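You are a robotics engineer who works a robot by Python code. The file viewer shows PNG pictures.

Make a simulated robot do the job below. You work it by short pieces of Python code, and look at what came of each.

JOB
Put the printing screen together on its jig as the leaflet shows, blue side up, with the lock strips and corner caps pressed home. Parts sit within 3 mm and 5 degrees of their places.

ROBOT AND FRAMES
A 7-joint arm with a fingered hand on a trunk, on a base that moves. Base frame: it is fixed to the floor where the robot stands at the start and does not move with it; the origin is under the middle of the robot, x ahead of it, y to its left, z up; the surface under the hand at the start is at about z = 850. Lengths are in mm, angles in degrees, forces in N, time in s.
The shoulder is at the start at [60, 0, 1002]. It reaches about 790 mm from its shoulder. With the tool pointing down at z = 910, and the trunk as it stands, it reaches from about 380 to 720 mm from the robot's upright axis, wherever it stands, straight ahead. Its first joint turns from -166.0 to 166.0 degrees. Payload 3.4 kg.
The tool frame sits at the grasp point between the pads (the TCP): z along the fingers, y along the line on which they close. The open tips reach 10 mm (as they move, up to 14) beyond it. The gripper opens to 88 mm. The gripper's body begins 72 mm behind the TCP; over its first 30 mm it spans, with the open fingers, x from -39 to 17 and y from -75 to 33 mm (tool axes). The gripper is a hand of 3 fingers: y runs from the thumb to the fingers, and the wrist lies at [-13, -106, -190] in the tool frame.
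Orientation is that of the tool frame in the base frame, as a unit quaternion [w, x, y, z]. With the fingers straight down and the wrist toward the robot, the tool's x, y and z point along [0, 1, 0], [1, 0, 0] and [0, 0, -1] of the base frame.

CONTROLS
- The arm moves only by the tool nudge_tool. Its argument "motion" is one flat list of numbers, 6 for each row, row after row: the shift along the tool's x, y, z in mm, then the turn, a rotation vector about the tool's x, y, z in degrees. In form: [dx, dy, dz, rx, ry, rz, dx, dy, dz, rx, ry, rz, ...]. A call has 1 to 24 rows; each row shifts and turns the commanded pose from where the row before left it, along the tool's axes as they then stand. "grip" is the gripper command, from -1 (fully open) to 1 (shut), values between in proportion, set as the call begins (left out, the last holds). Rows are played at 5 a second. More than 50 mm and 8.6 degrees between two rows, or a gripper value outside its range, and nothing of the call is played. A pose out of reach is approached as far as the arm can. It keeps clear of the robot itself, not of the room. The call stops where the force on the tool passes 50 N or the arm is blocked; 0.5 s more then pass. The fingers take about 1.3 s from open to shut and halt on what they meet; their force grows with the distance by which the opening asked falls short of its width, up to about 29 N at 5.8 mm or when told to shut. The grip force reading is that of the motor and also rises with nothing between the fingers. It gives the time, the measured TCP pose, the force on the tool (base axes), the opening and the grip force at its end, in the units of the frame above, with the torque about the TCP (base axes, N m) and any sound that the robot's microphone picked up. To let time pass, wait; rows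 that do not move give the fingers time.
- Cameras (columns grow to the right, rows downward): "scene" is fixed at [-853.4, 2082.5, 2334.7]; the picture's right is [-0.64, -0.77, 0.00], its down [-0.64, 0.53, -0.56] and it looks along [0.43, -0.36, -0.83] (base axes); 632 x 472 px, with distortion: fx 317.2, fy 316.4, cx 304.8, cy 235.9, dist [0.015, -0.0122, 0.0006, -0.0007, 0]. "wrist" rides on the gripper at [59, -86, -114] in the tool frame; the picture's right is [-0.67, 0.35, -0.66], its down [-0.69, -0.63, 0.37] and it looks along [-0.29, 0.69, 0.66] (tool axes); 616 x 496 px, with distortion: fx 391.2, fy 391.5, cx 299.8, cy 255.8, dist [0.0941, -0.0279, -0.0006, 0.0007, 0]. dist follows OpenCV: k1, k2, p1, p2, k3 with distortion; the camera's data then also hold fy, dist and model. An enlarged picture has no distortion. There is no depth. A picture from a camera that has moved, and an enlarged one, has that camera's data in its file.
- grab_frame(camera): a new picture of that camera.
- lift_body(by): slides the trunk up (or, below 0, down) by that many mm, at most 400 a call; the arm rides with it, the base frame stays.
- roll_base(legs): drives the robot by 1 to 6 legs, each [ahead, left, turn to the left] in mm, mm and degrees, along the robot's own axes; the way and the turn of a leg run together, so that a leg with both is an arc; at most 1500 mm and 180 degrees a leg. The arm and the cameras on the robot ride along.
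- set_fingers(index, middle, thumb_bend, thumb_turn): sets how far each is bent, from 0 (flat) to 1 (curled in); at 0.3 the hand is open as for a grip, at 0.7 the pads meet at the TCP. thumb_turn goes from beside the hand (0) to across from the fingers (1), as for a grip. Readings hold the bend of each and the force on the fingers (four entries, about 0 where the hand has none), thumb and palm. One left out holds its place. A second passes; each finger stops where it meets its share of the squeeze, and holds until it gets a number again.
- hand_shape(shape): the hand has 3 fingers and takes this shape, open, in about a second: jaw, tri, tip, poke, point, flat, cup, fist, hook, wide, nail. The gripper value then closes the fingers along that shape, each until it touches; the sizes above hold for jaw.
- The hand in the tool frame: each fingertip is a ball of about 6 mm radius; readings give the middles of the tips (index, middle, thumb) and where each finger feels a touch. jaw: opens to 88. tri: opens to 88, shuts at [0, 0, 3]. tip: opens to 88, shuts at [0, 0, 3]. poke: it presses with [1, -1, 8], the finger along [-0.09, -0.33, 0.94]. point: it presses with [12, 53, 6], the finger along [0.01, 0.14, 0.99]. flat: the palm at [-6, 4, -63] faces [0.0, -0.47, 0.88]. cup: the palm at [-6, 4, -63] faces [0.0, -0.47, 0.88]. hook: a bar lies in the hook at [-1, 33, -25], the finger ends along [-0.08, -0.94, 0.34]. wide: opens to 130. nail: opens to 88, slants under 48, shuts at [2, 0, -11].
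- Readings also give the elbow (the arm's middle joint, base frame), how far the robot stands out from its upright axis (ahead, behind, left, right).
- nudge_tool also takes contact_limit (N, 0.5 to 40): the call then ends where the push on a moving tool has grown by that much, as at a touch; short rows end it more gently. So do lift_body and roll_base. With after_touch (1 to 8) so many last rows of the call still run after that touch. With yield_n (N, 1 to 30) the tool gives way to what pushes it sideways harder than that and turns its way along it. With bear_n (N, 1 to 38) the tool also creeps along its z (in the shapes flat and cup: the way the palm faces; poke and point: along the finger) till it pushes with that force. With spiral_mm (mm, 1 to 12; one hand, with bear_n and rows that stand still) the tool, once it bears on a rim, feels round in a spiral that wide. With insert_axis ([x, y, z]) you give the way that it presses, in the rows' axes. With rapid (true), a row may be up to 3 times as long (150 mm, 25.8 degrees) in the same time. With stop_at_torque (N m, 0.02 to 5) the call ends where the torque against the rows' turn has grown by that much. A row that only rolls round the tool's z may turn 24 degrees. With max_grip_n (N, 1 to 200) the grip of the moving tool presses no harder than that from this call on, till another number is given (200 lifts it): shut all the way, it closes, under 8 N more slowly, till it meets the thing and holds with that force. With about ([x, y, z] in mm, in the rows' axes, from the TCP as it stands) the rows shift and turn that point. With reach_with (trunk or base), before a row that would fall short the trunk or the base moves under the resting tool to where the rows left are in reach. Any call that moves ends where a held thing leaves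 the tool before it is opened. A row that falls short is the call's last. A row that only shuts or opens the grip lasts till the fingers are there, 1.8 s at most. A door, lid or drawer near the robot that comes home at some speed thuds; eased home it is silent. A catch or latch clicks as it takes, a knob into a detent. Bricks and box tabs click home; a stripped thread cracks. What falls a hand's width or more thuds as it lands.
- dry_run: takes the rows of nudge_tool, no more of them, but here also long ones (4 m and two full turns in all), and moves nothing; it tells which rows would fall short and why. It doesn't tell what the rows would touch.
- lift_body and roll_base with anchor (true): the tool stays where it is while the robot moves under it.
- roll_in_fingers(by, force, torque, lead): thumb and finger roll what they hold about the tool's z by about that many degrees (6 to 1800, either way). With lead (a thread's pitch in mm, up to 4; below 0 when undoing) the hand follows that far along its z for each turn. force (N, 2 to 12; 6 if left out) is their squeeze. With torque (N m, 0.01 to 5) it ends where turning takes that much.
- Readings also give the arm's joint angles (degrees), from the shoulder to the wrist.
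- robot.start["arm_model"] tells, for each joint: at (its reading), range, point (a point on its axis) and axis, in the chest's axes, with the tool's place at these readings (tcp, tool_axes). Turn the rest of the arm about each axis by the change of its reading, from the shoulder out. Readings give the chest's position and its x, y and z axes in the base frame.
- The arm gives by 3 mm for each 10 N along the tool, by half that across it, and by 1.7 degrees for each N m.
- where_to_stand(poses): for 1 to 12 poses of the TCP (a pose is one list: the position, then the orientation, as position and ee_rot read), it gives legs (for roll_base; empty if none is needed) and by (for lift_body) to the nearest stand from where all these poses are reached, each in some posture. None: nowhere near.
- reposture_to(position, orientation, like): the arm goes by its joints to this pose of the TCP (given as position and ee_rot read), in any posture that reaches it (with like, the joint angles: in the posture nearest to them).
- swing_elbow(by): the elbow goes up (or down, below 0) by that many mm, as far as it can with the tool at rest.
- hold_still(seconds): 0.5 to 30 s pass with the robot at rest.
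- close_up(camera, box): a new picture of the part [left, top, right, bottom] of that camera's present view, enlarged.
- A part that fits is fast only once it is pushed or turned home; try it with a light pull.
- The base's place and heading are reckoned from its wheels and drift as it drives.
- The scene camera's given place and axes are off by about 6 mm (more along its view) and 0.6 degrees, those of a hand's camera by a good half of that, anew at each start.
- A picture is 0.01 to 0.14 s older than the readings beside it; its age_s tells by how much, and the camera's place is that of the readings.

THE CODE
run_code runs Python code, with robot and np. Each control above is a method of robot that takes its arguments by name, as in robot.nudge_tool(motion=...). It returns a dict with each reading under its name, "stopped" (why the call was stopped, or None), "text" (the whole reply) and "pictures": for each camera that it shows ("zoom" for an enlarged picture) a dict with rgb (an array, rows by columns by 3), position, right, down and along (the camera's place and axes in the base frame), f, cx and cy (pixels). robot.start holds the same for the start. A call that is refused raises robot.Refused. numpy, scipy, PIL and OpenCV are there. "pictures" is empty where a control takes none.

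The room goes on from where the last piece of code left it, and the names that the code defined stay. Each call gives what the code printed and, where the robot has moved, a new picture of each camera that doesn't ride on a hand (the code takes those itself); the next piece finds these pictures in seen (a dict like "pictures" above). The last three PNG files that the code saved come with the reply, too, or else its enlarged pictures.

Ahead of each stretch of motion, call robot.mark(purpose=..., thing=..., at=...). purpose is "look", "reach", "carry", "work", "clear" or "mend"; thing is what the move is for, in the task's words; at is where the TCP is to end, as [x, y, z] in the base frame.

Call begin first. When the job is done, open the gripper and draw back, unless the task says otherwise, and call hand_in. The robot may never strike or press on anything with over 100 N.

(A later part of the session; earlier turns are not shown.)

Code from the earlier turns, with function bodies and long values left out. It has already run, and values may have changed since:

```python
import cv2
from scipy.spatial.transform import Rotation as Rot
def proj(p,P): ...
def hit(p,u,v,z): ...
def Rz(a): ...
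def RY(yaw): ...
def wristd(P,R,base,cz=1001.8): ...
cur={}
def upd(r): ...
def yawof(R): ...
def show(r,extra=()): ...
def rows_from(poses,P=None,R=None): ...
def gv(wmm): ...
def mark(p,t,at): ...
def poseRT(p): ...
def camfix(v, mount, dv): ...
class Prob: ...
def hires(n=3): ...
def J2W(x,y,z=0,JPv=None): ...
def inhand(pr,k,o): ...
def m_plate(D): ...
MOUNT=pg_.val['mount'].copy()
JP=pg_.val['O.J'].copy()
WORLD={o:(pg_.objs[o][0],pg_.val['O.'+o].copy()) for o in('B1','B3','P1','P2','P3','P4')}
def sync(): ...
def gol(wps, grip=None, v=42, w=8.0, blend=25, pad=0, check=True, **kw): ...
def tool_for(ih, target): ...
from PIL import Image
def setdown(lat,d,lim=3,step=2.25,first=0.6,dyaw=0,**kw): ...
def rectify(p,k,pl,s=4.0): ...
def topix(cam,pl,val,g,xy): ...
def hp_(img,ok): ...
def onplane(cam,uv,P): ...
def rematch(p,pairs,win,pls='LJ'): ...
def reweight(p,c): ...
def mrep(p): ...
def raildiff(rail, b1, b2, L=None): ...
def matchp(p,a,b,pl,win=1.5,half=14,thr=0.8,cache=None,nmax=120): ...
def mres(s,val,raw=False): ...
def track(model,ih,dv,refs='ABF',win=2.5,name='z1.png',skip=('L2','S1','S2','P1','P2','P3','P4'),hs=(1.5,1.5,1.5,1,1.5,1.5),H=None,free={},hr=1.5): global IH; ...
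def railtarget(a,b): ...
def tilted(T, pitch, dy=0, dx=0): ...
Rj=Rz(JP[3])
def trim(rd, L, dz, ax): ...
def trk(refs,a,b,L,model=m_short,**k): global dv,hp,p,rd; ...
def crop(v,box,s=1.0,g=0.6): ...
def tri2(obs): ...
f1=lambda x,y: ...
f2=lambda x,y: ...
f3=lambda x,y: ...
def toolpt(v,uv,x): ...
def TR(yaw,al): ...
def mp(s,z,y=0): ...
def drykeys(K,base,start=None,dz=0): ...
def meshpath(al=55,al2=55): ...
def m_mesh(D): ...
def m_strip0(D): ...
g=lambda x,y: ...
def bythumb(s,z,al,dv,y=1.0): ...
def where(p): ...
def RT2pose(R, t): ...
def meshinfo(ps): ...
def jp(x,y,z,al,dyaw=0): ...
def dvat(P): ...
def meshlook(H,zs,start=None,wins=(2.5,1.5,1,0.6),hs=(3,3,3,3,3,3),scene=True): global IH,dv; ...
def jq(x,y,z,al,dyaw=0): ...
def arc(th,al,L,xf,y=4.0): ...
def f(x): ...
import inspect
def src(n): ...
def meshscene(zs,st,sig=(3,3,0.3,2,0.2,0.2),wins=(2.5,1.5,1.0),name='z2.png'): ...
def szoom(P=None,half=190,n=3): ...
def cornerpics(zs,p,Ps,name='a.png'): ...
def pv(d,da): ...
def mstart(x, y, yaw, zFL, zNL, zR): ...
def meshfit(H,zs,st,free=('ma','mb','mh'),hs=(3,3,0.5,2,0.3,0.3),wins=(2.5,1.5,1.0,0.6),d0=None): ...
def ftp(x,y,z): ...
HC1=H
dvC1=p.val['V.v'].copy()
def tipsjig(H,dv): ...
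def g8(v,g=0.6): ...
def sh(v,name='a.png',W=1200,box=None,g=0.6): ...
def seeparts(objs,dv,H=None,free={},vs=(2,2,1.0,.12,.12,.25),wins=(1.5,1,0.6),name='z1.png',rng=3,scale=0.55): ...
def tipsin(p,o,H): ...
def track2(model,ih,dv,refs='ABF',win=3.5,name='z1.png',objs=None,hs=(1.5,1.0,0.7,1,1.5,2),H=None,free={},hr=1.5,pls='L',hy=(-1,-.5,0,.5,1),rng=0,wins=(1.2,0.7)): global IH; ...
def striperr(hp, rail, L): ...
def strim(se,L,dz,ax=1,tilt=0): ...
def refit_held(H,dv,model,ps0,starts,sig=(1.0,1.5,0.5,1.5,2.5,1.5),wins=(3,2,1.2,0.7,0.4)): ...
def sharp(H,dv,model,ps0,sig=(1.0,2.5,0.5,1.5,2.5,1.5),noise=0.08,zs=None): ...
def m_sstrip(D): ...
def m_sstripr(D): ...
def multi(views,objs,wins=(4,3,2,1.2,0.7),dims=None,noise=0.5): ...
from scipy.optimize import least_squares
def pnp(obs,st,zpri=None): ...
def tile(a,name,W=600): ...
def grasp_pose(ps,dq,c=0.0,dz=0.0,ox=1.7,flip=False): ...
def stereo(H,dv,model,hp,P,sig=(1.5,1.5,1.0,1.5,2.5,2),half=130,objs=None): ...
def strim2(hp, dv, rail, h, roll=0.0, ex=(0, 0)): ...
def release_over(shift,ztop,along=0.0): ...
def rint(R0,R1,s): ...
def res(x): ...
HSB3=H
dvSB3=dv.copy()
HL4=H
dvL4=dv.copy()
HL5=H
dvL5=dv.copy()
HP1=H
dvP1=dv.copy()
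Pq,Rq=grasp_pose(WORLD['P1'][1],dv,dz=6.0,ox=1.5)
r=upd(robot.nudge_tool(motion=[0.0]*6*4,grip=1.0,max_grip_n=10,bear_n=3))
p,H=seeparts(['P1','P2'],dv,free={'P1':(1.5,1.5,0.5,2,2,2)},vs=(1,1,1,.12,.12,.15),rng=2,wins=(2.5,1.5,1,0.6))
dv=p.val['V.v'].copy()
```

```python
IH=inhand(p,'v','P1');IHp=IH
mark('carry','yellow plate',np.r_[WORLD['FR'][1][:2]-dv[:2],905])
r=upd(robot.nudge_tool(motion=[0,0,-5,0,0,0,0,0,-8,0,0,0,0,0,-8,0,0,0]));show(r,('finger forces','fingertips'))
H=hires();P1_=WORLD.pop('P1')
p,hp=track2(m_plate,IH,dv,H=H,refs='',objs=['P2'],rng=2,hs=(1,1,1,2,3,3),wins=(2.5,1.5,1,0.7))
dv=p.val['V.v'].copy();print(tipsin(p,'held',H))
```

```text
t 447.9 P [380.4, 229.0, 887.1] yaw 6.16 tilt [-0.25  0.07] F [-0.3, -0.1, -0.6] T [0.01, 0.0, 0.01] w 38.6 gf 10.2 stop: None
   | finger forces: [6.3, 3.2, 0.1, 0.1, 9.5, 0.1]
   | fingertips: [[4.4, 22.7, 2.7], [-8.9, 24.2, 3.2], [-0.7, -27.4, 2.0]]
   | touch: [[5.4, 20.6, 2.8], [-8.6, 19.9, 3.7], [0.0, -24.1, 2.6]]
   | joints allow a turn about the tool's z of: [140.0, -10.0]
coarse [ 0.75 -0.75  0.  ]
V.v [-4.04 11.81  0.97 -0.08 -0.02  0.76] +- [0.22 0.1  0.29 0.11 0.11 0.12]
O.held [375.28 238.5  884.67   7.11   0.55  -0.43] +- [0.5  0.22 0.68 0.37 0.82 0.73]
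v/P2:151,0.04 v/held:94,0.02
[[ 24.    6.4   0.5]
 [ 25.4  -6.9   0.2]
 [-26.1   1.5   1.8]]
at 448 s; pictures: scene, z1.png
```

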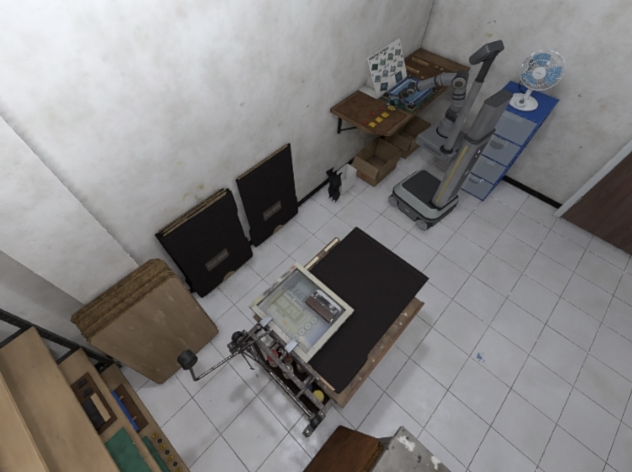

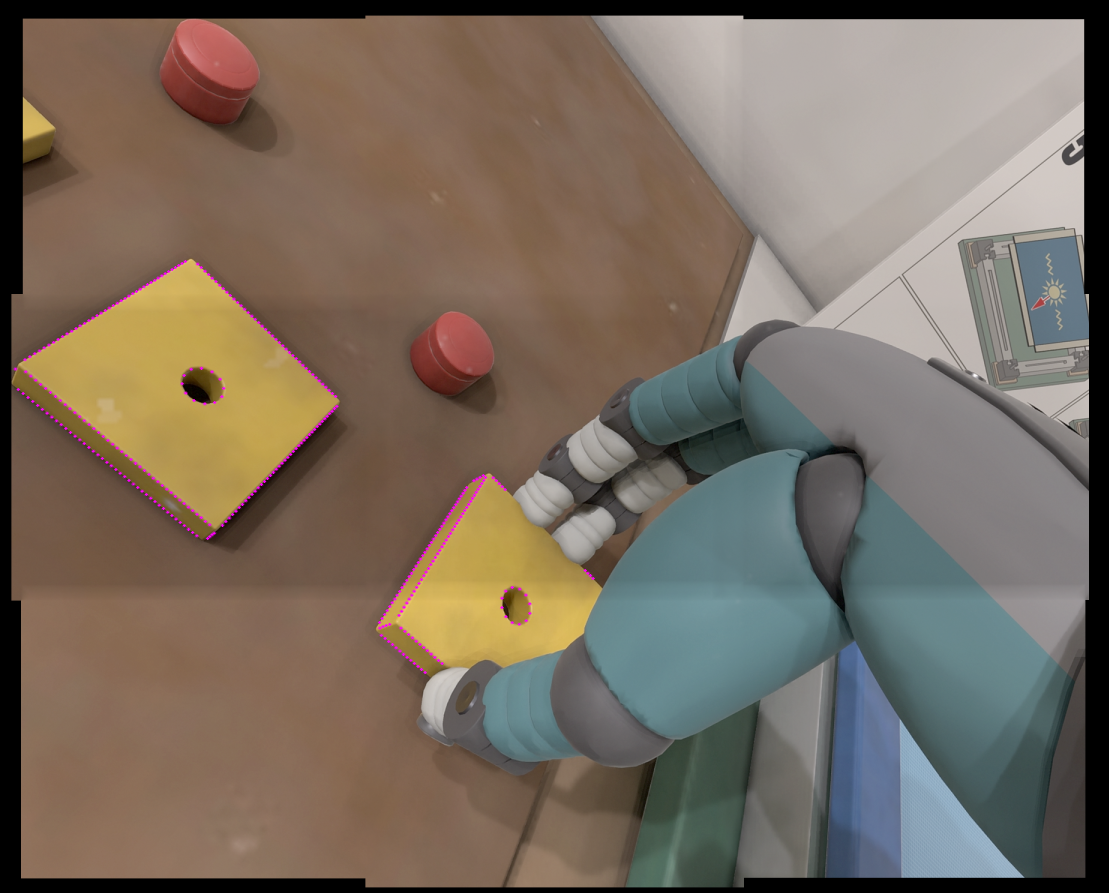

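```python
def ptarget(b,ztop,yaw0=7.4):
    ps=WORLD[b][1];y=(ps[3]-yaw0+45)%90-45+yaw0;return np.r_[ps[:2],ztop,y]
def dvp(P,d0,P0): # offset carried over from a place where it is known
    d=np.array(d0,float).copy();e=np.array(P[:2])-np.array(P0[:2]);k=np.radians(0.45);d[0]-=k*e[1];d[1]+=k*e[0];d[3:5]=0;return d
dj=dvp(WORLD['NL'][1],[-4,11.3,0.3,0,0,0.72],(376,238))
Pt,Rt=tool_for(IH,ptarget('NL',920.5));Pt=Pt-dj[:3];Rt=Rz(-dj[5])@Rt
Pc,Rc=sync();print(Pt,yawof(Rt),wristd(Pt,Rt,(-74.8,50.7,-1.6),972))
mark('carry','yellow plate',Pt)
W=[(Pc+[-8,-14,40],Rc),(Pt+[8,14,12],Rt),(Pt,Rt)]
r=gol(W,v=30,w=5,blend=14)
print(r['fingertips'],r['finger forces'])
H=hires()
p,hp=track2(m_plate,IH,dj,H=H,refs='',rng=4,hr=1,hs=(0.7,0.7,0.7,1,2,2),wins=(2,1.2,0.7))
dv=p.val['V.v'].copy()
def perr(hp,b,h=7.43):
    R,t=poseRT(hp);X=t-R[:,2]*h;ps=WORLD[b][1];e=Rz(-JP[3])@(X-ps[:3]);dy=(hp[3]-ps[3]+45)%90-45
    print('bottom centre off pin (jig)',e[:2].round(2),'bottom z %.1f'%X[2],'yaw %.2f'%dy,'tilt',hp[4:].round(1));return e,dy
e,dy=perr(hp,'NL');print(tipsin(p,'held',H))
```

```text
[300.2   97.09 923.71] 6.297905959973337 257.59537155995275
t 450.1 P [301.2, 95.5, 923.9] yaw 6.16 tilt [-0.66  0.29] F [-0.1, -0.2, -0.6] T [0.03, -0.02, -0.02] w 37.0 gf 10.3 stop: None
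   | touch: [[5.1, 19.4, 3.8], [-9.6, 20.0, 3.3], [-0.7, -25.0, 3.3]]
   | joints allow a turn about the tool's z of: [200.0, -210.0]
   aim [300.2   97.09 923.71] rows 8 joints [106.8, 43.4, 130.5, 141.1, -62.3, 46.4, 50.5]
[[5.3, 23.4, 3.7], [-8.9, 24.2, 3.2], [-2.0, -27.9, 2.2]] [6.4, 3.3, 0.0, 0.0, 9.7, 0.0]
coarse [-0.5  0.   0. ]
V.v [-2.48 10.61  0.31  0.11 -0.    0.62] +- [0.09 0.07 0.25 0.04 0.06 0.02]
O.held [297.19 103.81 920.91   8.1   -1.51   0.29] +- [0.36 0.17 0.5  0.34 0.74 0.61]
v/J:206,0.08 v/NL:84,0.08 v/FL:137,0.09 v/RF:1,0.17 v/RN:5,0.43 v/RL:121,0.21 v/M:66,0.31 v/QF:26,0.08 v/QN:9,0.27 v/QR:6,0.11 v/QL:56,0.12 v/held:93,0.03
bottom centre off pin (jig) [ 0.67 -1.98] bottom z 913.5 yaw 0.86 tilt [-1.5  0.3]
[[ 25.2   6.9  -0.1]
 [ 25.7  -7.4   0.2]
 [-26.2   0.8   1.2]]
at 450 s; pictures: scene, z1.png
```

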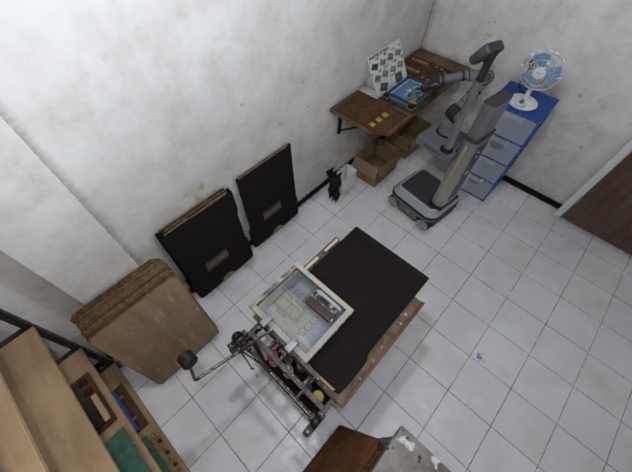

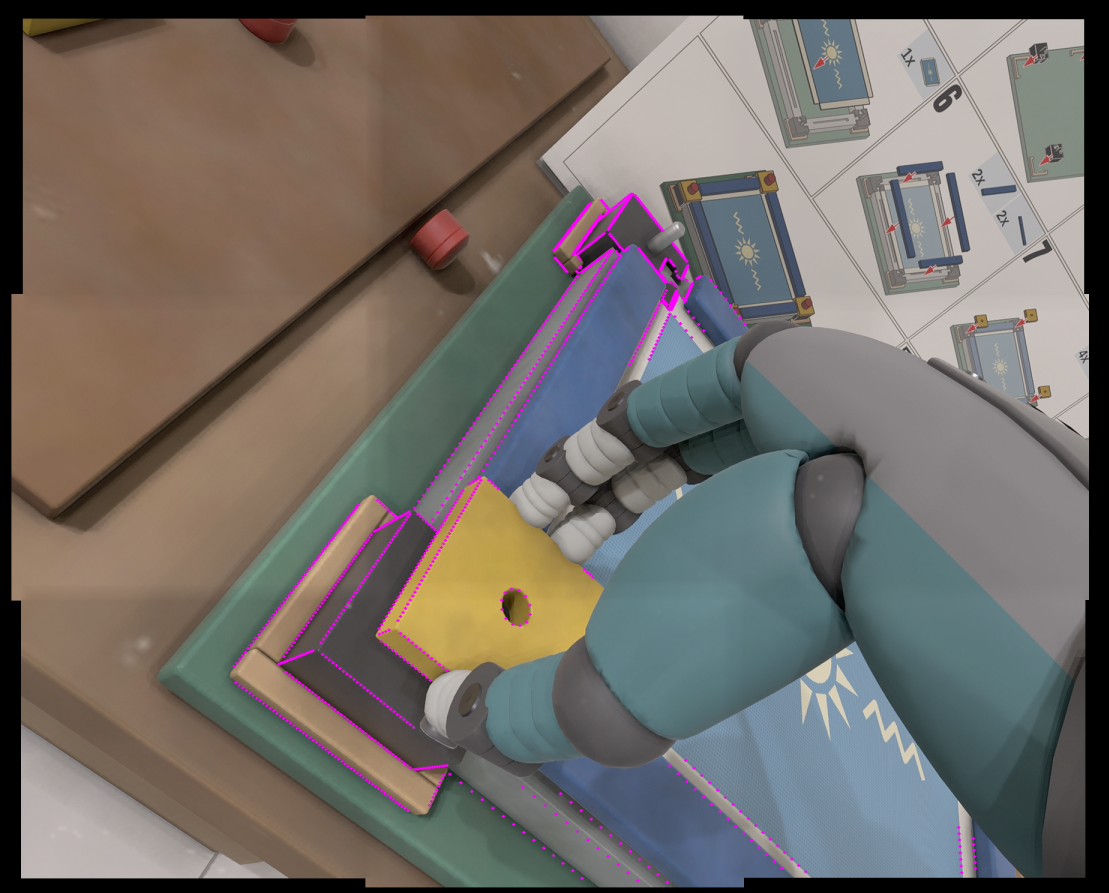

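```python
def ptrim(hp,dv,b,zbot,h=7.43,tilt=0.7,yaw=True,ex=(0,0)):
    R,t=poseRT(hp);ps=WORLD[b][1];dy=(hp[3]-ps[3]+45)%90-45 if yaw else 0
    dR=Rz(-dy)@Rot.from_rotvec([-hp[4]*tilt,-hp[5]*tilt,0],degrees=True).as_matrix()
    foot=t-R[:,2]*h;tgt=np.r_[ps[:2],zbot]+Rj@[ex[0],ex[1],0];O=cur['P']+dv[:3]
    dP=tgt+dR@(O-foot)-O;Pc,Rc=sync();print('trim',dP.round(2),Rot.from_matrix(dR).as_rotvec(degrees=True).round(2))
    Rh=Rot.from_rotvec(0.6*Rot.from_matrix(dR).as_rotvec()).as_matrix()@Rc
    m=rows_from([(Pc+dP*[0.7,0.7,0.4],Rh),(Pc+dP,dR@Rc)],Pc,Rc)+[0.0]*6
    r=upd(robot.nudge_tool(motion=m));show(r);return r
r=ptrim(hp,dv,'NL',911.2)
H=hires()
p,hp=track2(m_plate,IH,dv,H=H,refs='',rng=2,hr=0,hs=(0.5,0.5,0.5,1,1.5,1.5),wins=(2,1.2,0.7))
dv=p.val['V.v'].copy();e,dy=perr(hp,'NL')
w=stereo(H,dv,m_plate,hp,J2W(-110,150,35),half=110);perr(w.val['O.held'],'NL')
```

```text
trim [-0.92  1.65 -2.23] [ 1.06 -0.21 -0.86]
t 451.3 P [299.7, 96.3, 921.3] yaw 5.52 tilt [0.39 0.26] F [-0.3, -0.1, -1.0] T [0.02, 0.02, 0.0] w 37.0 gf 10.0 stop: None
   | touch: [[4.8, 19.4, 3.8], [-9.4, 19.5, 2.6], [-1.2, -24.2, 3.5]]
   | joints allow a turn about the tool's z of: [200.0, -210.0]
coarse [-0.25 -0.5   0.  ]
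V.v [-2.41 11.02  0.37  0.11 -0.    0.65] +- [0.09 0.07 0.26 0.05 0.06 0.02]
O.held [295.78 105.04 918.32   7.5   -0.67   0.29] +- [0.28 0.14 0.39 0.33 0.72 0.58]
v/J:212,0.06 v/NL:75,0.13 v/FL:139,0.10 v/RF:1,0.17 v/RN:14,0.34 v/RL:115,0.25 v/M:62,0.32 v/QF:27,0.09 v/QN:20,0.35 v/QR:3,0.25 v/QL:54,0.10 v/held:94,0.03
bottom centre off pin (jig) [-0.56 -0.47] bottom z 910.9 yaw 0.26 tilt [-0.7  0.3]
O.held [294.1  104.77 918.29   7.32  -1.49   0.73] +- [0.05 0.04 0.04 0.11 0.08 0.12]
s/held:158,0.11 v/held:73,0.06
bottom centre off pin (jig) [-2.33 -0.61] bottom z 910.9 yaw 0.08 tilt [-1.5  0.7]
at 451 s; pictures: scene, z1.png, z2.png
```

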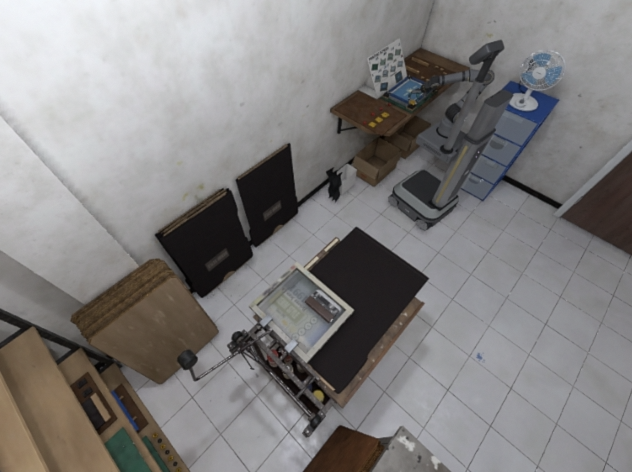

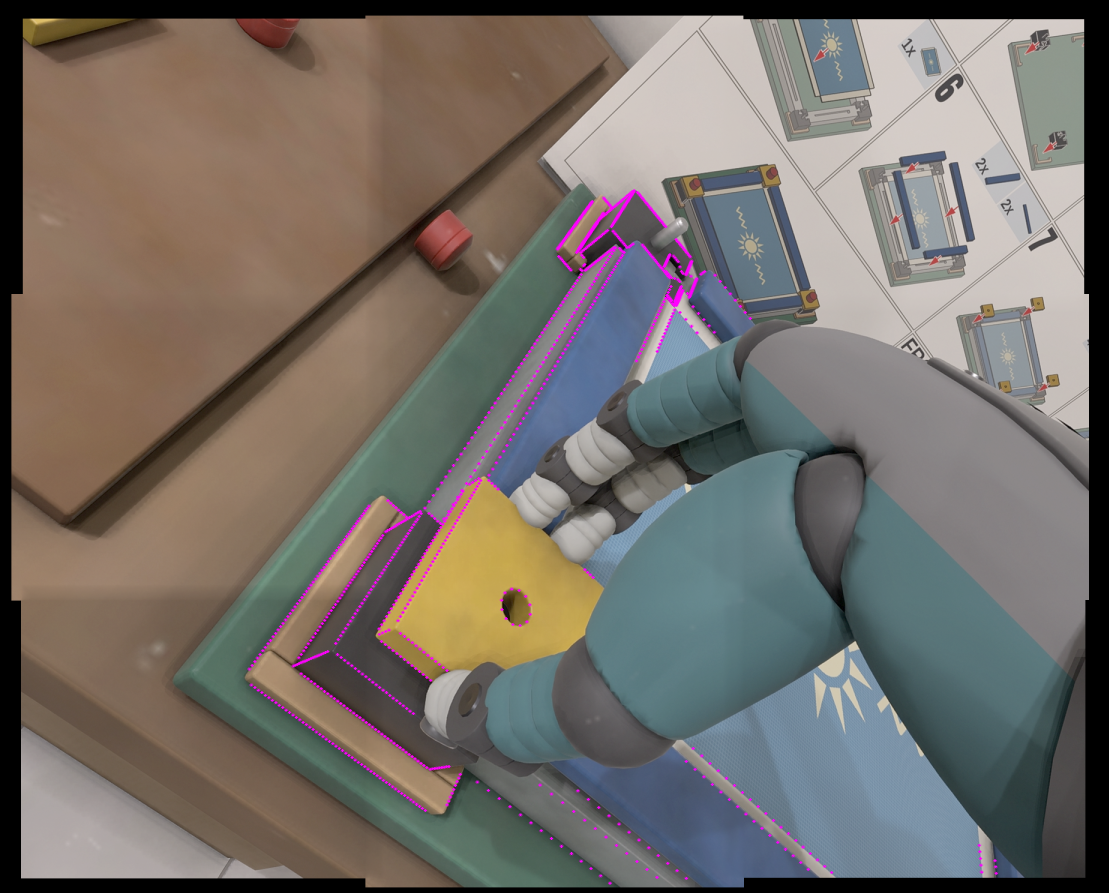

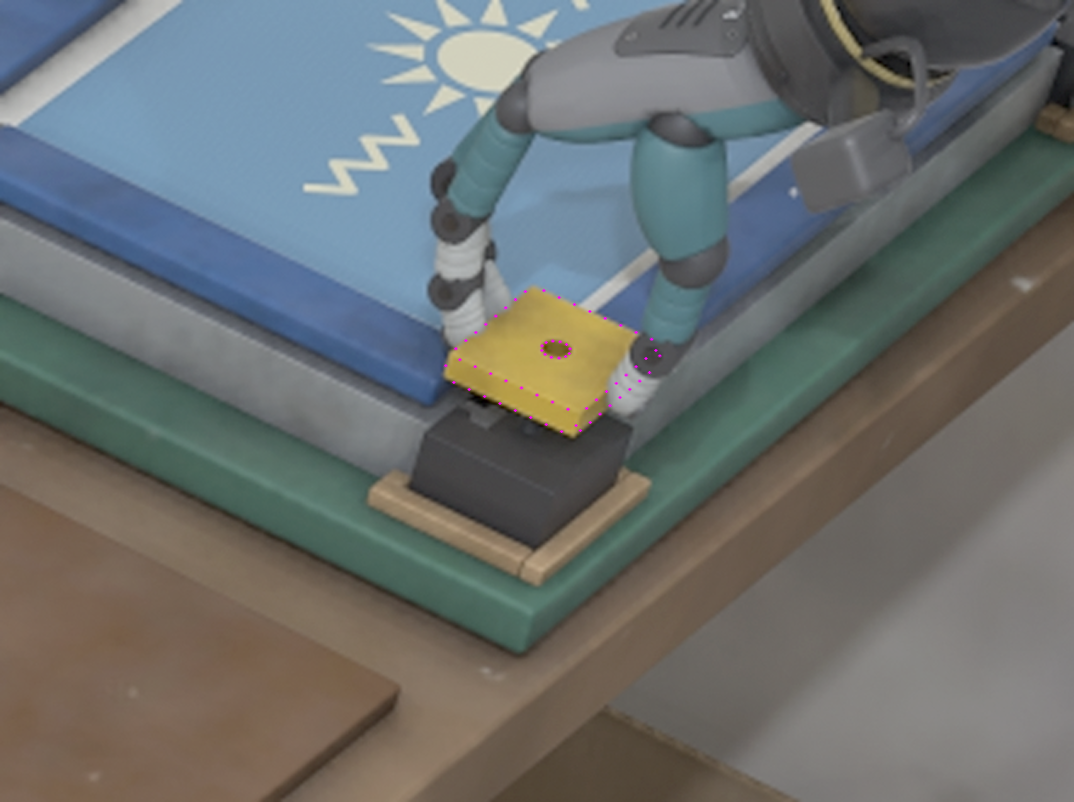

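```python
r=setdown(tuple((Rj@[0.6,0.45,0])[:2]),10.0,lim=2.5,step=2.0,first=0.6);print(r['finger forces'])
H=hires()
p,hp=track2(m_plate,IH,dv,H=H,refs='',rng=2,hr=1,hs=(0.7,0.7,1,1,2,2),wins=(2,1.2,0.7))
dv=p.val['V.v'].copy();e,dy=perr(hp,'NL')
```

```text
t 453.4 P [299.5, 97.8, 912.7] yaw 5.52 tilt [0.39 0.26] F [-1.3, -1.4, 1.2] T [-0.02, -0.07, 0.0] w 37.0 gf 10.7 stop: stopped in row 6: the force on the tool changed by as much as was asked; the commanded pose now lies on the row's line, as far along as the tool got
   | touch: [[4.9, 19.0, 2.9], [-9.2, 18.6, 3.3], [1.0, -24.8, 3.3]]
   | joints allow a turn about the tool's z of: [200.0, -220.0]
   | stopped in row 6: the force on the tool changed by as much as was asked; the commanded pose now lies on the row's line, as far along as the tool got
[7.0, 3.0, 0.0, 0.0, 9.9, 0.0]
coarse [-1.   0.5  0. ]
V.v [-1.65 10.46  0.23  0.15 -0.07  0.68] +- [0.13 0.09 0.27 0.06 0.06 0.03]
O.held [296.32 106.16 909.76   6.94  -0.94   0.27] +- [0.42 0.18 0.6  0.34 0.76 0.65]
v/J:181,0.06 v/NL:63,0.25 v/FL:117,0.12 v/RF:1,0.13 v/RN:23,0.14 v/RL:110,0.23 v/M:60,0.19 v/QF:27,0.14 v/QN:24,0.04 v/QL:59,0.14 v/held:90,0.02
bottom centre off pin (jig) [0.13 0.54] bottom z 902.3 yaw -0.30 tilt [-0.9  0.3]
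at 453 s; pictures: scene, z1.png
```

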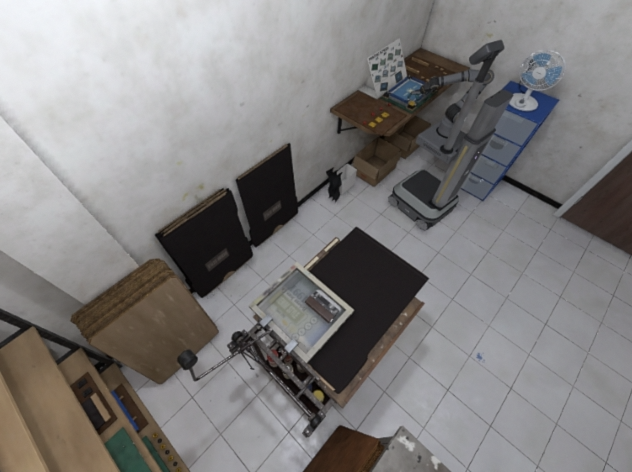

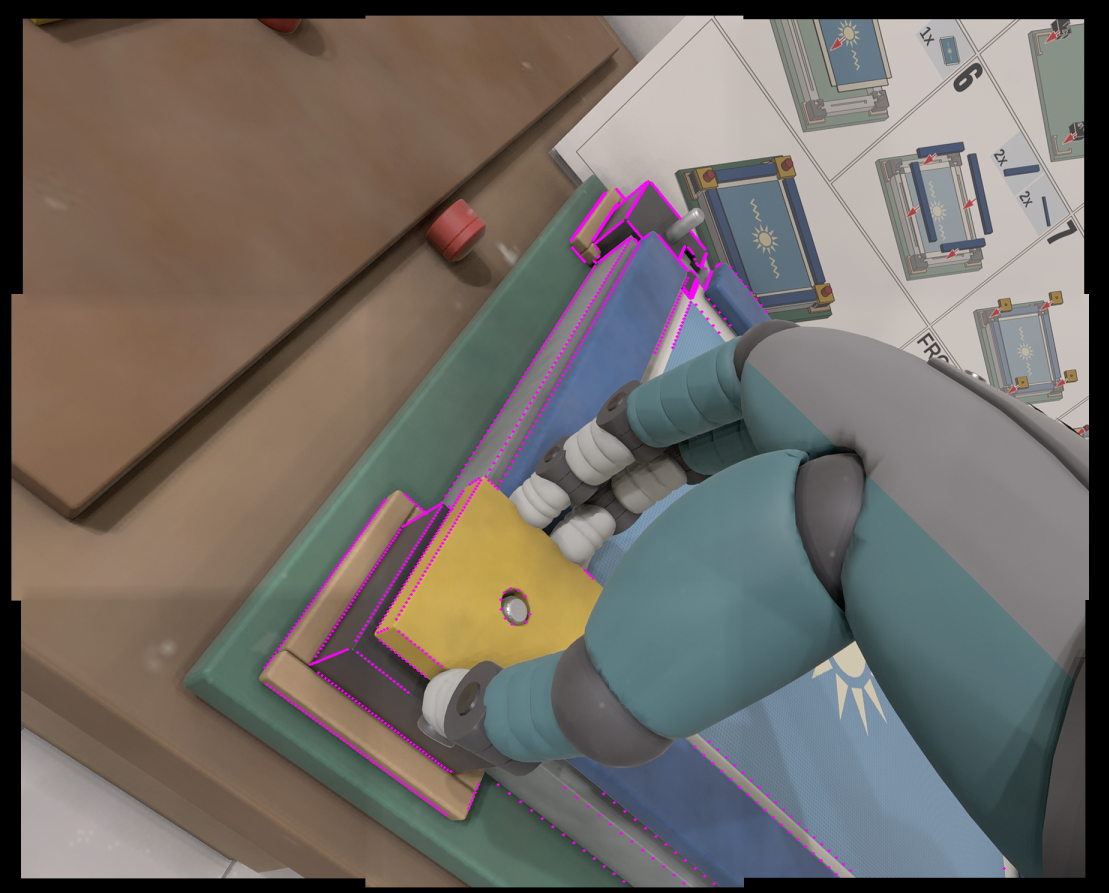

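```python
mark('clear','yellow plate',cur['P']+[0,0,14])
def letgo(w_,up=14,rows=3):
    v=cur['R'].T@np.array([0,0,up])
    m=[0.0]*6*2+sum([[float(x) for x in v*f]+[0,0,0] for f in (0.25,0.45,0.3)],[])
    r=upd(robot.nudge_tool(motion=m,grip=gv(w_)));show(r);return r
r=letgo(55)
H=hires()
WORLD['PNL']=(m_plate,ptarget('NL',899.8).tolist()+[0,0]);WORLD['PNL']=(m_plate,np.array(WORLD['PNL'][1]))
p,_=track2(None,None,dv,H=H,refs='',rng=2,free={'PNL':(0.7,0.7,1.5,3,1,1)},wins=(2.5,1.5,1,0.7))
dv=p.val['V.v'].copy();e,dy=perr(p.val['O.PNL'],'NL')
```

```text
t 455.6 P [300.0, 99.2, 926.7] yaw 5.52 tilt [0.39 0.26] F [0.4, -0.2, -0.8] T [0.01, -0.01, 0.04] w 55.5 gf 0.0 stop: None
   | joints allow a turn about the tool's z of: [200.0, -210.0]
coarse [0.25 0.75 0.  ]
V.v [-2.06  9.63 -0.02  0.16 -0.12  0.69] +- [0.1  0.07 0.25 0.04 0.06 0.02]
O.PNL [296.02 105.15 900.21   4.76   0.15  -0.26] +- [0.34 0.16 0.59 0.27 0.51 0.52]
v/J:200,0.11 v/NL:57,0.16 v/FL:144,0.11 v/RF:1,0.19 v/RN:9,0.06 v/RL:117,0.22 v/M:75,0.24 v/QF:25,0.10 v/QN:24,0.05 v/QR:4,0.29 v/QL:74,0.14 v/PNL:124,0.02
bottom centre off pin (jig) [-0.21 -0.3 ] bottom z 892.8 yaw -2.48 tilt [ 0.1 -0.3]
at 456 s; pictures: scene, z1.png
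```

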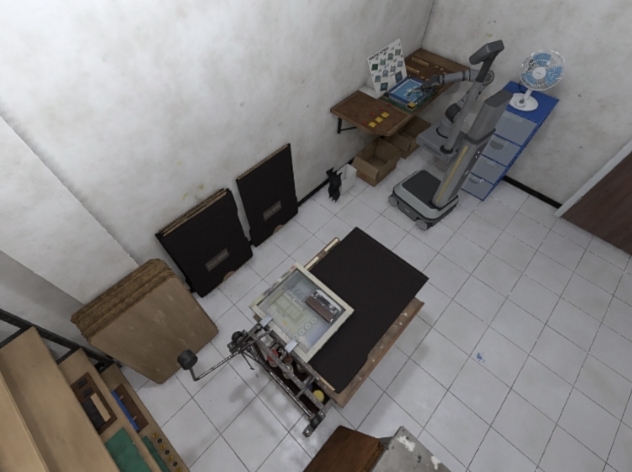

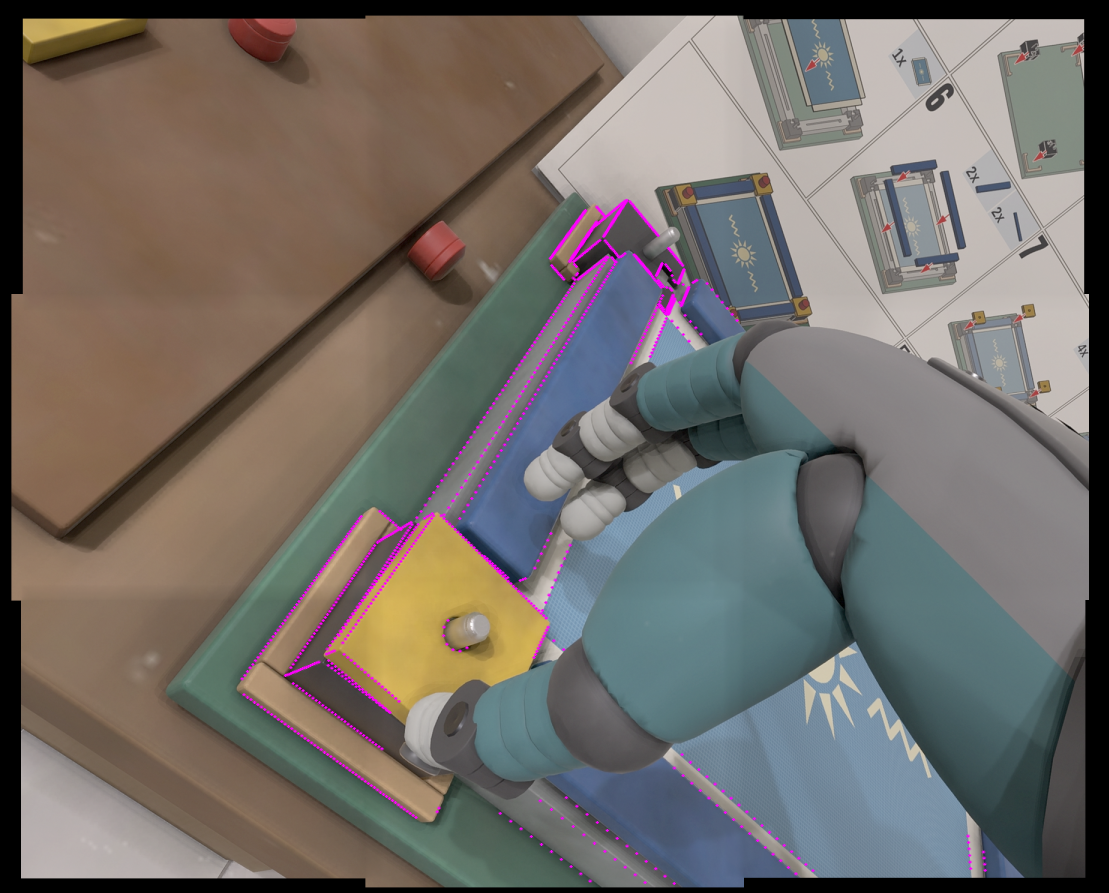

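```python
WORLD['PNL']=(m_plate,np.r_[p.val['O.PNL'][:2],899.85,p.val['O.PNL'][3],0,0]);HN2=H;dvN2=dv.copy()
from scipy.spatial import ConvexHull
CAP=dict(r=10.0,h=14.0,c=1.0)
def cappts(t,ax,r,h,c):
    # t: centre of the open end, ax: toward the closed end
    ax=np.array(ax,float)/np.linalg.norm(ax);u=np.cross(ax,[0.3,0.9,0.1] if abs(ax[2])>0.7 else [0,0,1]);u/=np.linalg.norm(u);v=np.cross(ax,u)
    a=np.linspace(0,2*np.pi,72,endpoint=False);C=np.outer(np.cos(a),u)+np.outer(np.sin(a),v)
    rings=[(r-0.2,0),(r,0.2),(r,h-c),(r-0.3*c,h-0.3*c),(r-c,h)]
    return np.concatenate([t+C*rr+ax*z for rr,z in rings])
def redness(im):
    f=im.astype(np.float32)+3;return (f[...,0]-np.maximum(f[...,1],f[...,2]))/f[...,0]-1.2*np.abs(f[...,1]-f[...,2])/f[...,0]
def capedge(cam,pts,win=2.5):
    uv=proj(cam,pts);hull=uv[ConvexHull(uv).vertices];d=((pts.mean(0)-cam['position'])@cam['along'])/cam['f']
    H_,W_=cam['rgb'].shape[:2];x0,y0=np.maximum(hull.min(0)-40,0).astype(int);x1,y1=np.minimum(hull.max(0)+40,[W_,H_]).astype(int)
    if x1-x0<10 or y1-y0<10:return np.zeros((0,2)),d
    sub=cam['rgb'][y0:y1,x0:x1];rn=cv2.GaussianBlur(redness(sub),(0,0),0.8);g=sub.astype(np.float32)
    hand=cv2.dilate((((g[...,1]>g[...,0]*1.02)&(g[...,2]>g[...,0]*1.02))|(g.sum(2)<8)).astype(np.uint8),np.ones((5,5)))>0
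    seg=np.roll(hull,-1,0)-hull;L=np.r_[0,np.cumsum(np.linalg.norm(seg,axis=1))];out=[]
    for s in np.linspace(0,L[-1],90,endpoint=False):
        i=np.searchsorted(L,s,'right')-1;tt=seg[i]/np.linalg.norm(seg[i]);q=hull[i]+tt*(s-L[i]);n=np.array([tt[1],-tt[0]])
        if n@(q-hull.mean(0))<0:n=-n
        ts=np.arange(-win/d,win/d,0.5);P=q-[x0,y0]+np.outer(ts,n)
        if P.min()<1 or P[:,0].max()>x1-x0-2 or P[:,1].max()>y1-y0-2:continue
        pr=cv2.remap(rn,P[None,:,0].astype(np.float32),P[None,:,1].astype(np.float32),cv2.INTER_LINEAR)[0]
        gr=-(pr[4:]-pr[:-4]);j=np.argmax(gr)
        if gr[j]<0.10 or j==0 or j==len(gr)-1 or pr[j]<0.28:continue
        e=P[j+2];k=min(j+7,len(P)-1)
        if hand[int(P[k,1]),int(P[k,0])]:continue
        out.append(e+[x0,y0])
    return np.array(out).reshape(-1,2),d
def hulld(cam,pts,E):
    uv=proj(cam,pts);eq=ConvexHull(uv).equations;return (E@eq[:,:2].T+eq[:,2]).max(1)
def capfit(cams,x0,sig,make,wins=(4,2.5,1.5,1.0),fs=0.25,rep=True):
    x=np.array(x0,float);sig=np.array(sig,float)
    for win in wins:
        ob=[(c,)+capedge(c,make(x),win) for c in cams];ob=[o for o in ob if len(o[1])>6]
        f=lambda x:np.r_[np.concatenate([hulld(c,make(x),E)*d/0.5 for c,E,d in ob]),(x-x0)/sig]
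        x=least_squares(f,x,loss='cauchy',f_scale=max(fs,win*0.25)/0.5).x
    if rep:print(x.round(2),[(len(E),round(float(np.median(np.abs(hulld(c,make(x),E)))*d),2)) for c,E,d in ob])
    return x,ob
def capdraw(ob,pts,S=300):
    out=[]
    for c,E,d in ob:
        uv=proj(c,pts);hull=uv[ConvexHull(uv).vertices];m=hull.mean(0);h=20/d
        M=np.array([[S/(2*h),0,S/2-m[0]*S/(2*h)],[0,S/(2*h),S/2-m[1]*S/(2*h)]])
        im=cv2.warpAffine(g8(c),M,(S,S),flags=cv2.INTER_CUBIC);T=lambda q:q@M[:,:2].T+M[:,2]
        cv2.polylines(im,[(T(hull)*16).astype(np.int32)],True,(0,255,255),1,cv2.LINE_AA,4)
        for q in T(E):cv2.circle(im,(int(q[0]),int(q[1])),1,(0,255,0),-1)
        out.append(im)
    return out
def grid(ims,name,n=4):
    ims=list(ims)
    while len(ims)%n:ims.append(ims[0]*0)
    Image.fromarray(np.concatenate([np.concatenate(ims[i:i+n],1) for i in range(0,len(ims),n)],0)).save(name)
CV={k:camfix(v,MOUNT,np.array(d,float)) for k,(v,d) in dict(p1=(HP1,dvP1),b3=(HSB3,dvSB3),l4=(HL4,dvL4),l5=(HL5,dvL5),c1=(HC1,dvC1),n2=(HN2,dvN2)).items()}
for k,uv in [('p1',(213*1.54,125*1.54)),('p1',(466*1.54,402*1.54)),('l4',(726/0.6,320/0.6)),('l4',(746/0.6,218/0.6))]:print(hit(CV[k],*uv,872).round(1))
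```

```text
[424.9 380.  872. ]
[432.4 289.5 872. ]
[426.6 369.6 872. ]
[395.2 487.9 872. ]
at 456 s; pictures: none, as the robot has not moved
```

```python
up=lambda x:cappts(np.array([x[0],x[1],858.3]),[0,0,1],x[2],x[3],x[4])
ims=[]
x1,ob=capfit([CV['p1'],CV['n2']],[429,291,10,14,1],[5,5,2,3,0.5],up);ims+=capdraw(ob,up(x1))
x2,ob=capfit([CV['p1'],CV['l4'],CV['l5']],[424,378,10,14,1],[5,5,2,3,0.5],up,wins=(6,4,2.5,1.5,1));ims+=capdraw(ob,up(x2))
x3,ob=capfit([CV['b3'],CV['l4'],CV['l5']],[393,494,x2[2],x2[3],x2[4]],[8,8,0.1,0.1,0.1],up,wins=(6,4,2.5,1.5));ims+=capdraw(ob,up(x3))
grid(ims,'a.png')
```

```text
[433.52 288.6   10.21  12.67   1.01] [(85, 0.12), (48, 0.11)]
[429.1  380.81  10.08  13.17   1.32] [(88, 0.09), (45, 0.34), (42, 0.25)]
[396.01 499.27   9.92  14.76   1.33] [(64, 0.37), (66, 0.26), (74, 0.19)]
at 456 s; pictures: a.png
```

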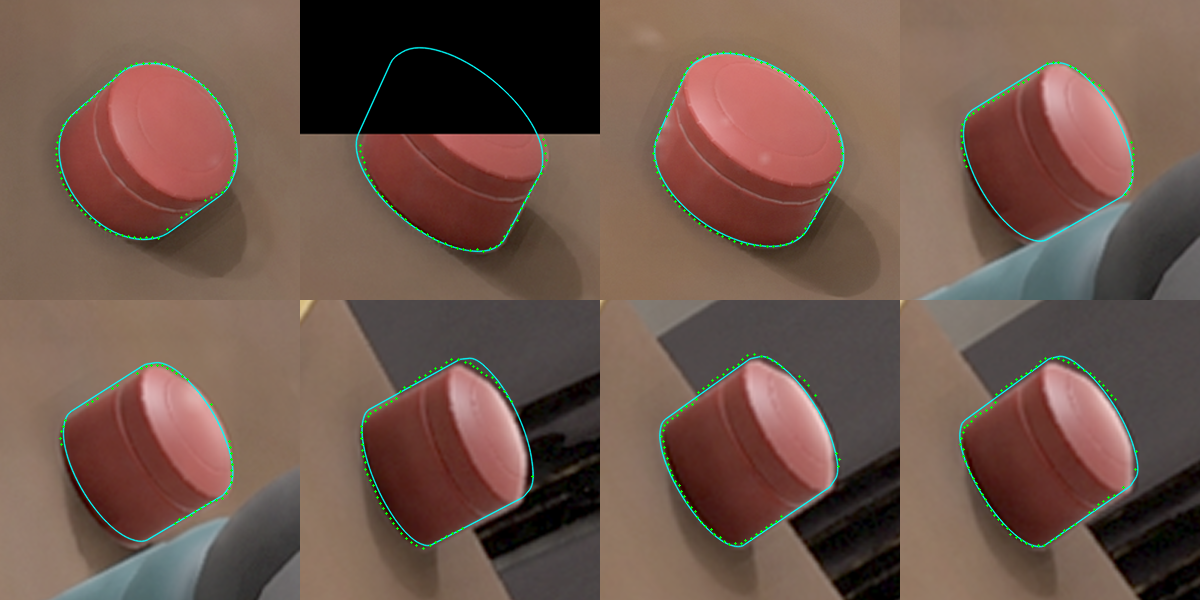

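```python
CAPS={'C1':np.array([433.5,288.6]),'C2':np.array([429.1,380.8]),'C3':np.array([396.0,499.3])}
def goplate(k,dq,others,c=0.0,via=None,wmm=55):
    global p,H,dv
    Pq,Rq=grasp_pose(WORLD[k][1],dq,c=c,dz=6.0,ox=1.5);Rq=RY(yawof(Rq))
    Pc,Rc=sync();mark('reach','yellow plate',Pq-[0,0,3])
    W=(via or [])+[(Pq+[0,-6,30],Rq),(Pq+[0,0,10],Rq),(Pq,Rq)]
    r=gol(W,grip=gv(wmm),v=40,w=6,blend=14)
    p,H=seeparts([k]+others,dq,vs=(2,2,1,.12,.12,.2),rng=4);tp=tipsin(p,k,H);print(tp);dv=p.val['V.v'].copy();return tp
dq=dvp(WORLD['P2'][1],[-4,11.4,0.3,0,0,0.74],(376,238))
Pc,Rc=sync()
tp=goplate('P2',dq,['P3'],via=[(Pc+[12,35,6],Rc)])
```

```text
t 458.5 P [370.0, 305.2, 871.7] yaw 6.00 tilt [0.15 0.17] F [-0.9, 0.8, 0.7] T [0.05, 0.0, -0.01] w 55.5 gf 0.1 stop: None
   | joints allow a turn about the tool's z of: [120.0, -10.0]
   aim [370.76 306.09 871.43] rows 8 joints [90.9, -21.6, 125.5, 112.1, -5.2, 23.3, 38.2]
V.v [-4.16 11.56  0.24 -0.02  0.    0.84] +- [0.13 0.05 0.17 0.1  0.11 0.09]
v/P2:121,0.02 v/P3:153,0.03
[[ 32.8   5.8   3.9]
 [ 32.9  -7.6   3.4]
 [-34.2   1.3   3.4]]
at 459 s; pictures: scene, z1.png
```

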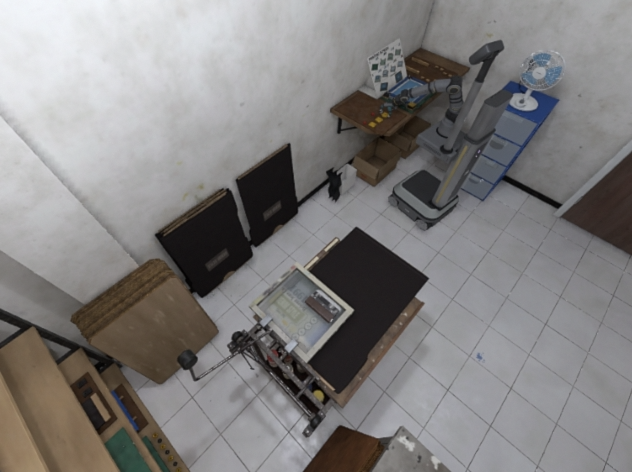

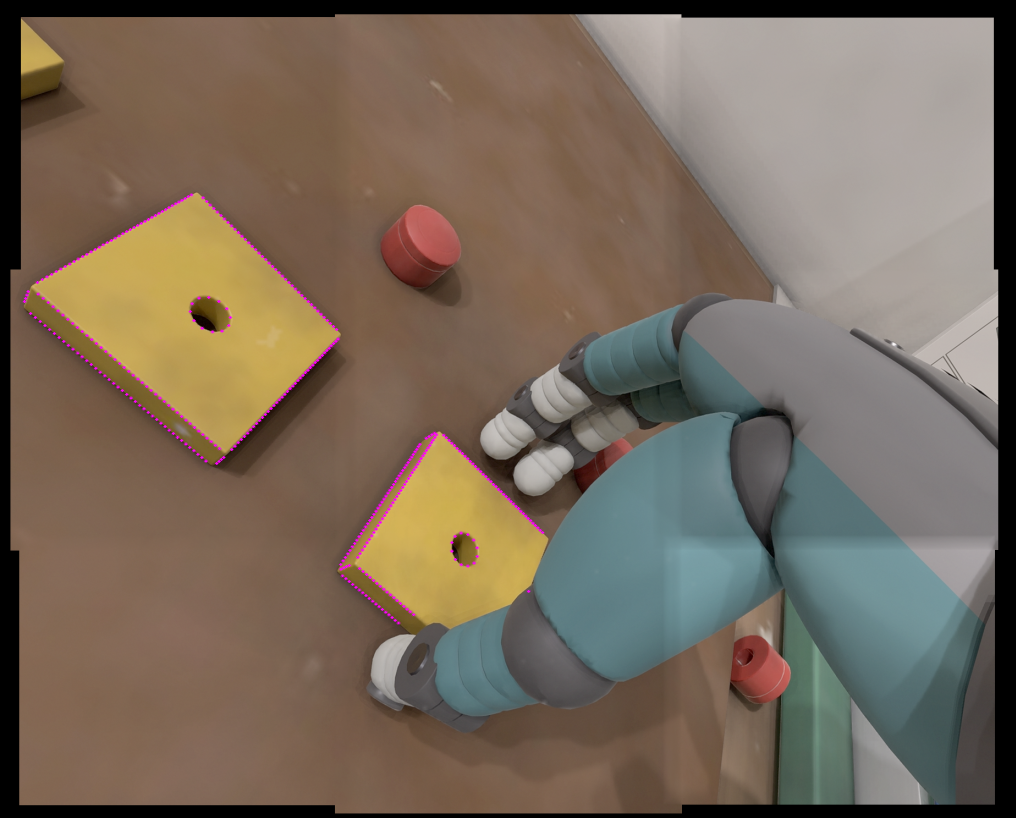

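```python
HP2=H;dvP2=dv.copy()
def takeplate(k,tp,others,c=0.0):
    global p,H,dv,IH
    ex=(tp[:2,0].mean()+tp[2,0])/2+0.5;ey=tp[2,1]-1.5-c;dz=tp[:,2].mean()-0.8
    r=upd(robot.nudge_tool(motion=[float(-ey),float(-ex),float(max(dz,0)),0,0,0]+[0.0]*6*2,bear_n=3));show(r)
    r=upd(robot.nudge_tool(motion=[0.0]*6*4,grip=1.0,max_grip_n=10,bear_n=3));show(r,('finger forces','fingertips'))
    p,H=seeparts([k]+others,dv,free={k:(1.5,1.5,0.2,2,0.7,0.7)},vs=(1,1,0.7,.12,.12,.15),rng=2 if others else 0,wins=(2.5,1.5,1,0.6));print(tipsin(p,k,H));dv=p.val['V.v'].copy()
    IH=inhand(p,'v',k)
takeplate('P2',tp,['P3'])
```

```text
t 459.3 P [370.7, 306.1, 867.9] yaw 6.00 tilt [0.16 0.01] F [0.2, 0.6, 3.9] T [0.03, -0.1, -0.01] w 55.4 gf 0.0 stop: None
   | mean force: [-0.56, -0.19, 2.49]
   | touch: [-, [-7.7, 31.8, 10.4], [2.7, -39.5, 9.8]]
   | joints allow a turn about the tool's z of: [120.0, -10.0]
t 460.8 P [370.8, 306.1, 868.2] yaw 6.00 tilt [0.16 0.01] F [1.7, 0.1, 2.1] T [0.0, -0.02, -0.03] w 38.9 gf 10.2 stop: None
   | mean force: [0.08, 0.01, 3.14]
   | finger forces: [6.4, 2.7, 0.1, 0.0, 8.1, 0.0]
   | fingertips: [[5.1, 23.0, 2.9], [-9.0, 24.1, 3.5], [0.6, -29.4, 2.5]]
   | touch: [[5.6, 19.4, 3.9], [-9.2, 20.2, 4.0], [-0.5, -25.3, 3.0]]
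   | joints allow a turn about the tool's z of: [120.0, -10.0]
V.v [-4.46 10.64  0.37 -0.02  0.01  0.86] +- [0.22 0.08 0.27 0.11 0.11 0.12]
O.P2 [364.74 315.33 865.71   8.01  -0.08   0.11] +- [0.27 0.15 0.19 0.34 0.51 0.46]
v/P2:93,0.02 v/P3:153,0.02
[[ 24.9   5.7   0.3]
 [ 25.7  -8.4  -0.4]
 [-27.6   2.3   0.6]]
at 461 s; pictures: scene, z1.png
```

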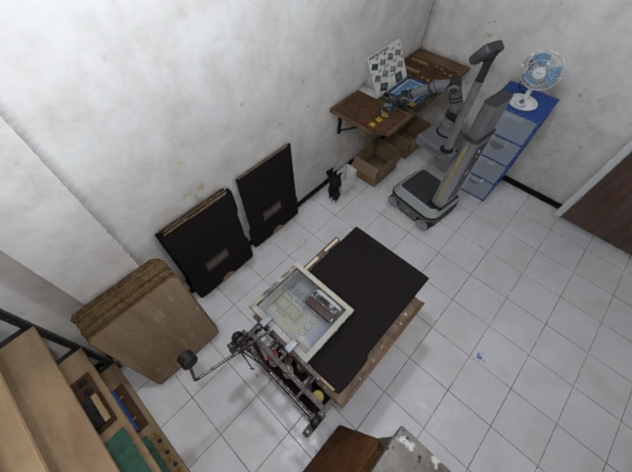

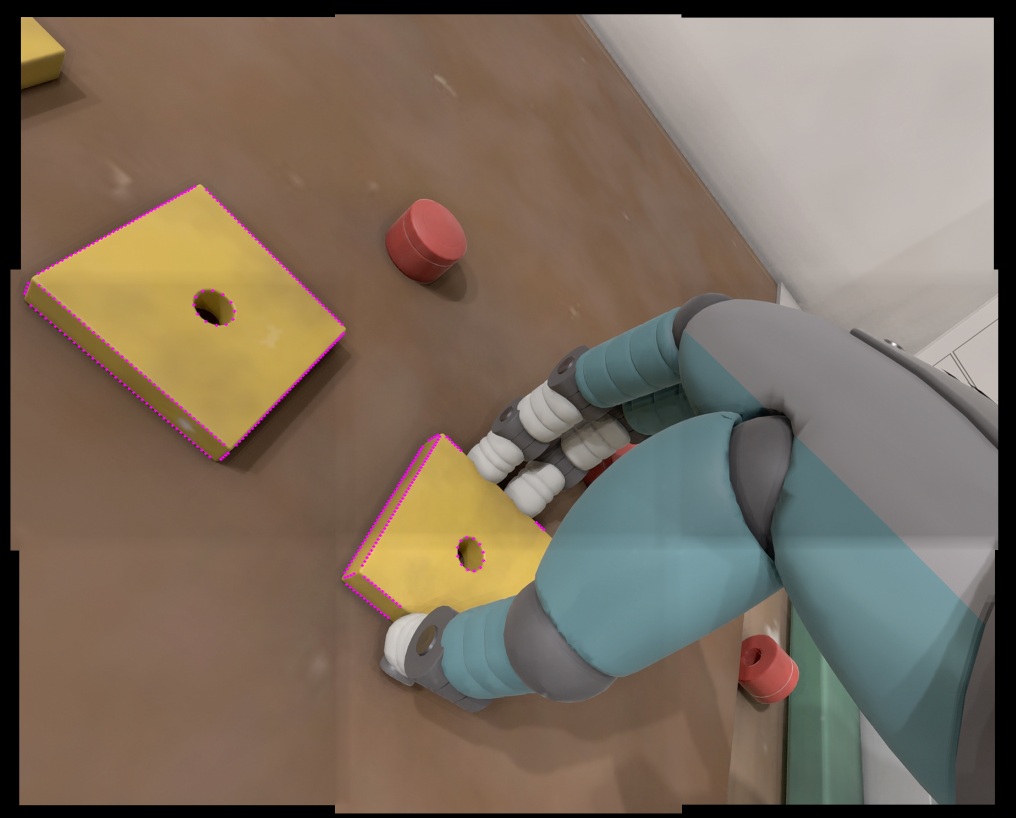

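```python
def carryplate(k,b,dj,via,refs='',yaw0=7.4):
    global p,hp,dv,H,e
    WORLD.pop(k,None)
    tg=ptarget(b,920.5,yaw0);tg[3]+=1.0
    Pt,Rt=tool_for(IH,tg);Pt=Pt-dj[:3];Rt=Rz(-dj[5])@Rt
    Pc,Rc=sync();P0=cur['P'].copy();mark('carry','yellow plate',Pt)
    d=Pt-P0;d[2]=0;d/=np.linalg.norm(d)
    W=[(P0+[0,0,14],Rc),(P0+d*25+[0,0,48],Rc)]+[(np.array(v,float),Rt) for v in via]+[(Pt-d*18+[0,0,13],Rt),(Pt,Rt)]
    r=gol(W,v=38,w=6,blend=14);print(r['fingertips'],r['finger forces'])
    H=hires()
    p,hp=track2(m_plate,IH,dj,H=H,refs=refs,rng=0 if refs else 4,hr=1,hs=(0.7,0.7,0.7,1,2,2),wins=(2,1.2,0.7))
    dv=p.val['V.v'].copy();e,dy=perr(hp,b);print(tipsin(p,'held',H))
dj=dvp(WORLD['FR'][1],[-2.2,10.5,0.3,0,0,0.68],(296,105));print(dj)
carryplate('P2','FR',dj,[(420,190,936)])
```

```text
[-0.08 12.52  0.3   0.    0.    0.68]
NOT MOVED would fall short: row 14, 15, 16 (row 14: joint 1 at its end (1 is at the shoulder); short by 15.0 mm and 0.0 degrees; another posture of the arm reaches the last pose; with reach_with the robot looks for a place from which the rows are in reach)
fingertips at the last pose, as now bent (base frame): [[577.0, -168.0, 920.0], [580.0, -182.0, 920.0], [526.0, -179.0, 920.0]]
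Traceback (most recent call last):
  File "code303", line 15, in <module>
    carryplate('P2','FR',dj,[(420,190,936)])
    ~~~~~~~~~~^^^^^^^^^^^^^^^^^^^^^^^^^^^^^^
  File "code303", line 10, in carryplate
    r=gol(W,v=38,w=6,blend=14);print(r['fingertips'],r['finger forces'])
                                     ~^^^^^^^^^^^^^^
TypeError: 'NoneType' object is not subscriptable
at 461 s; pictures: scene
```

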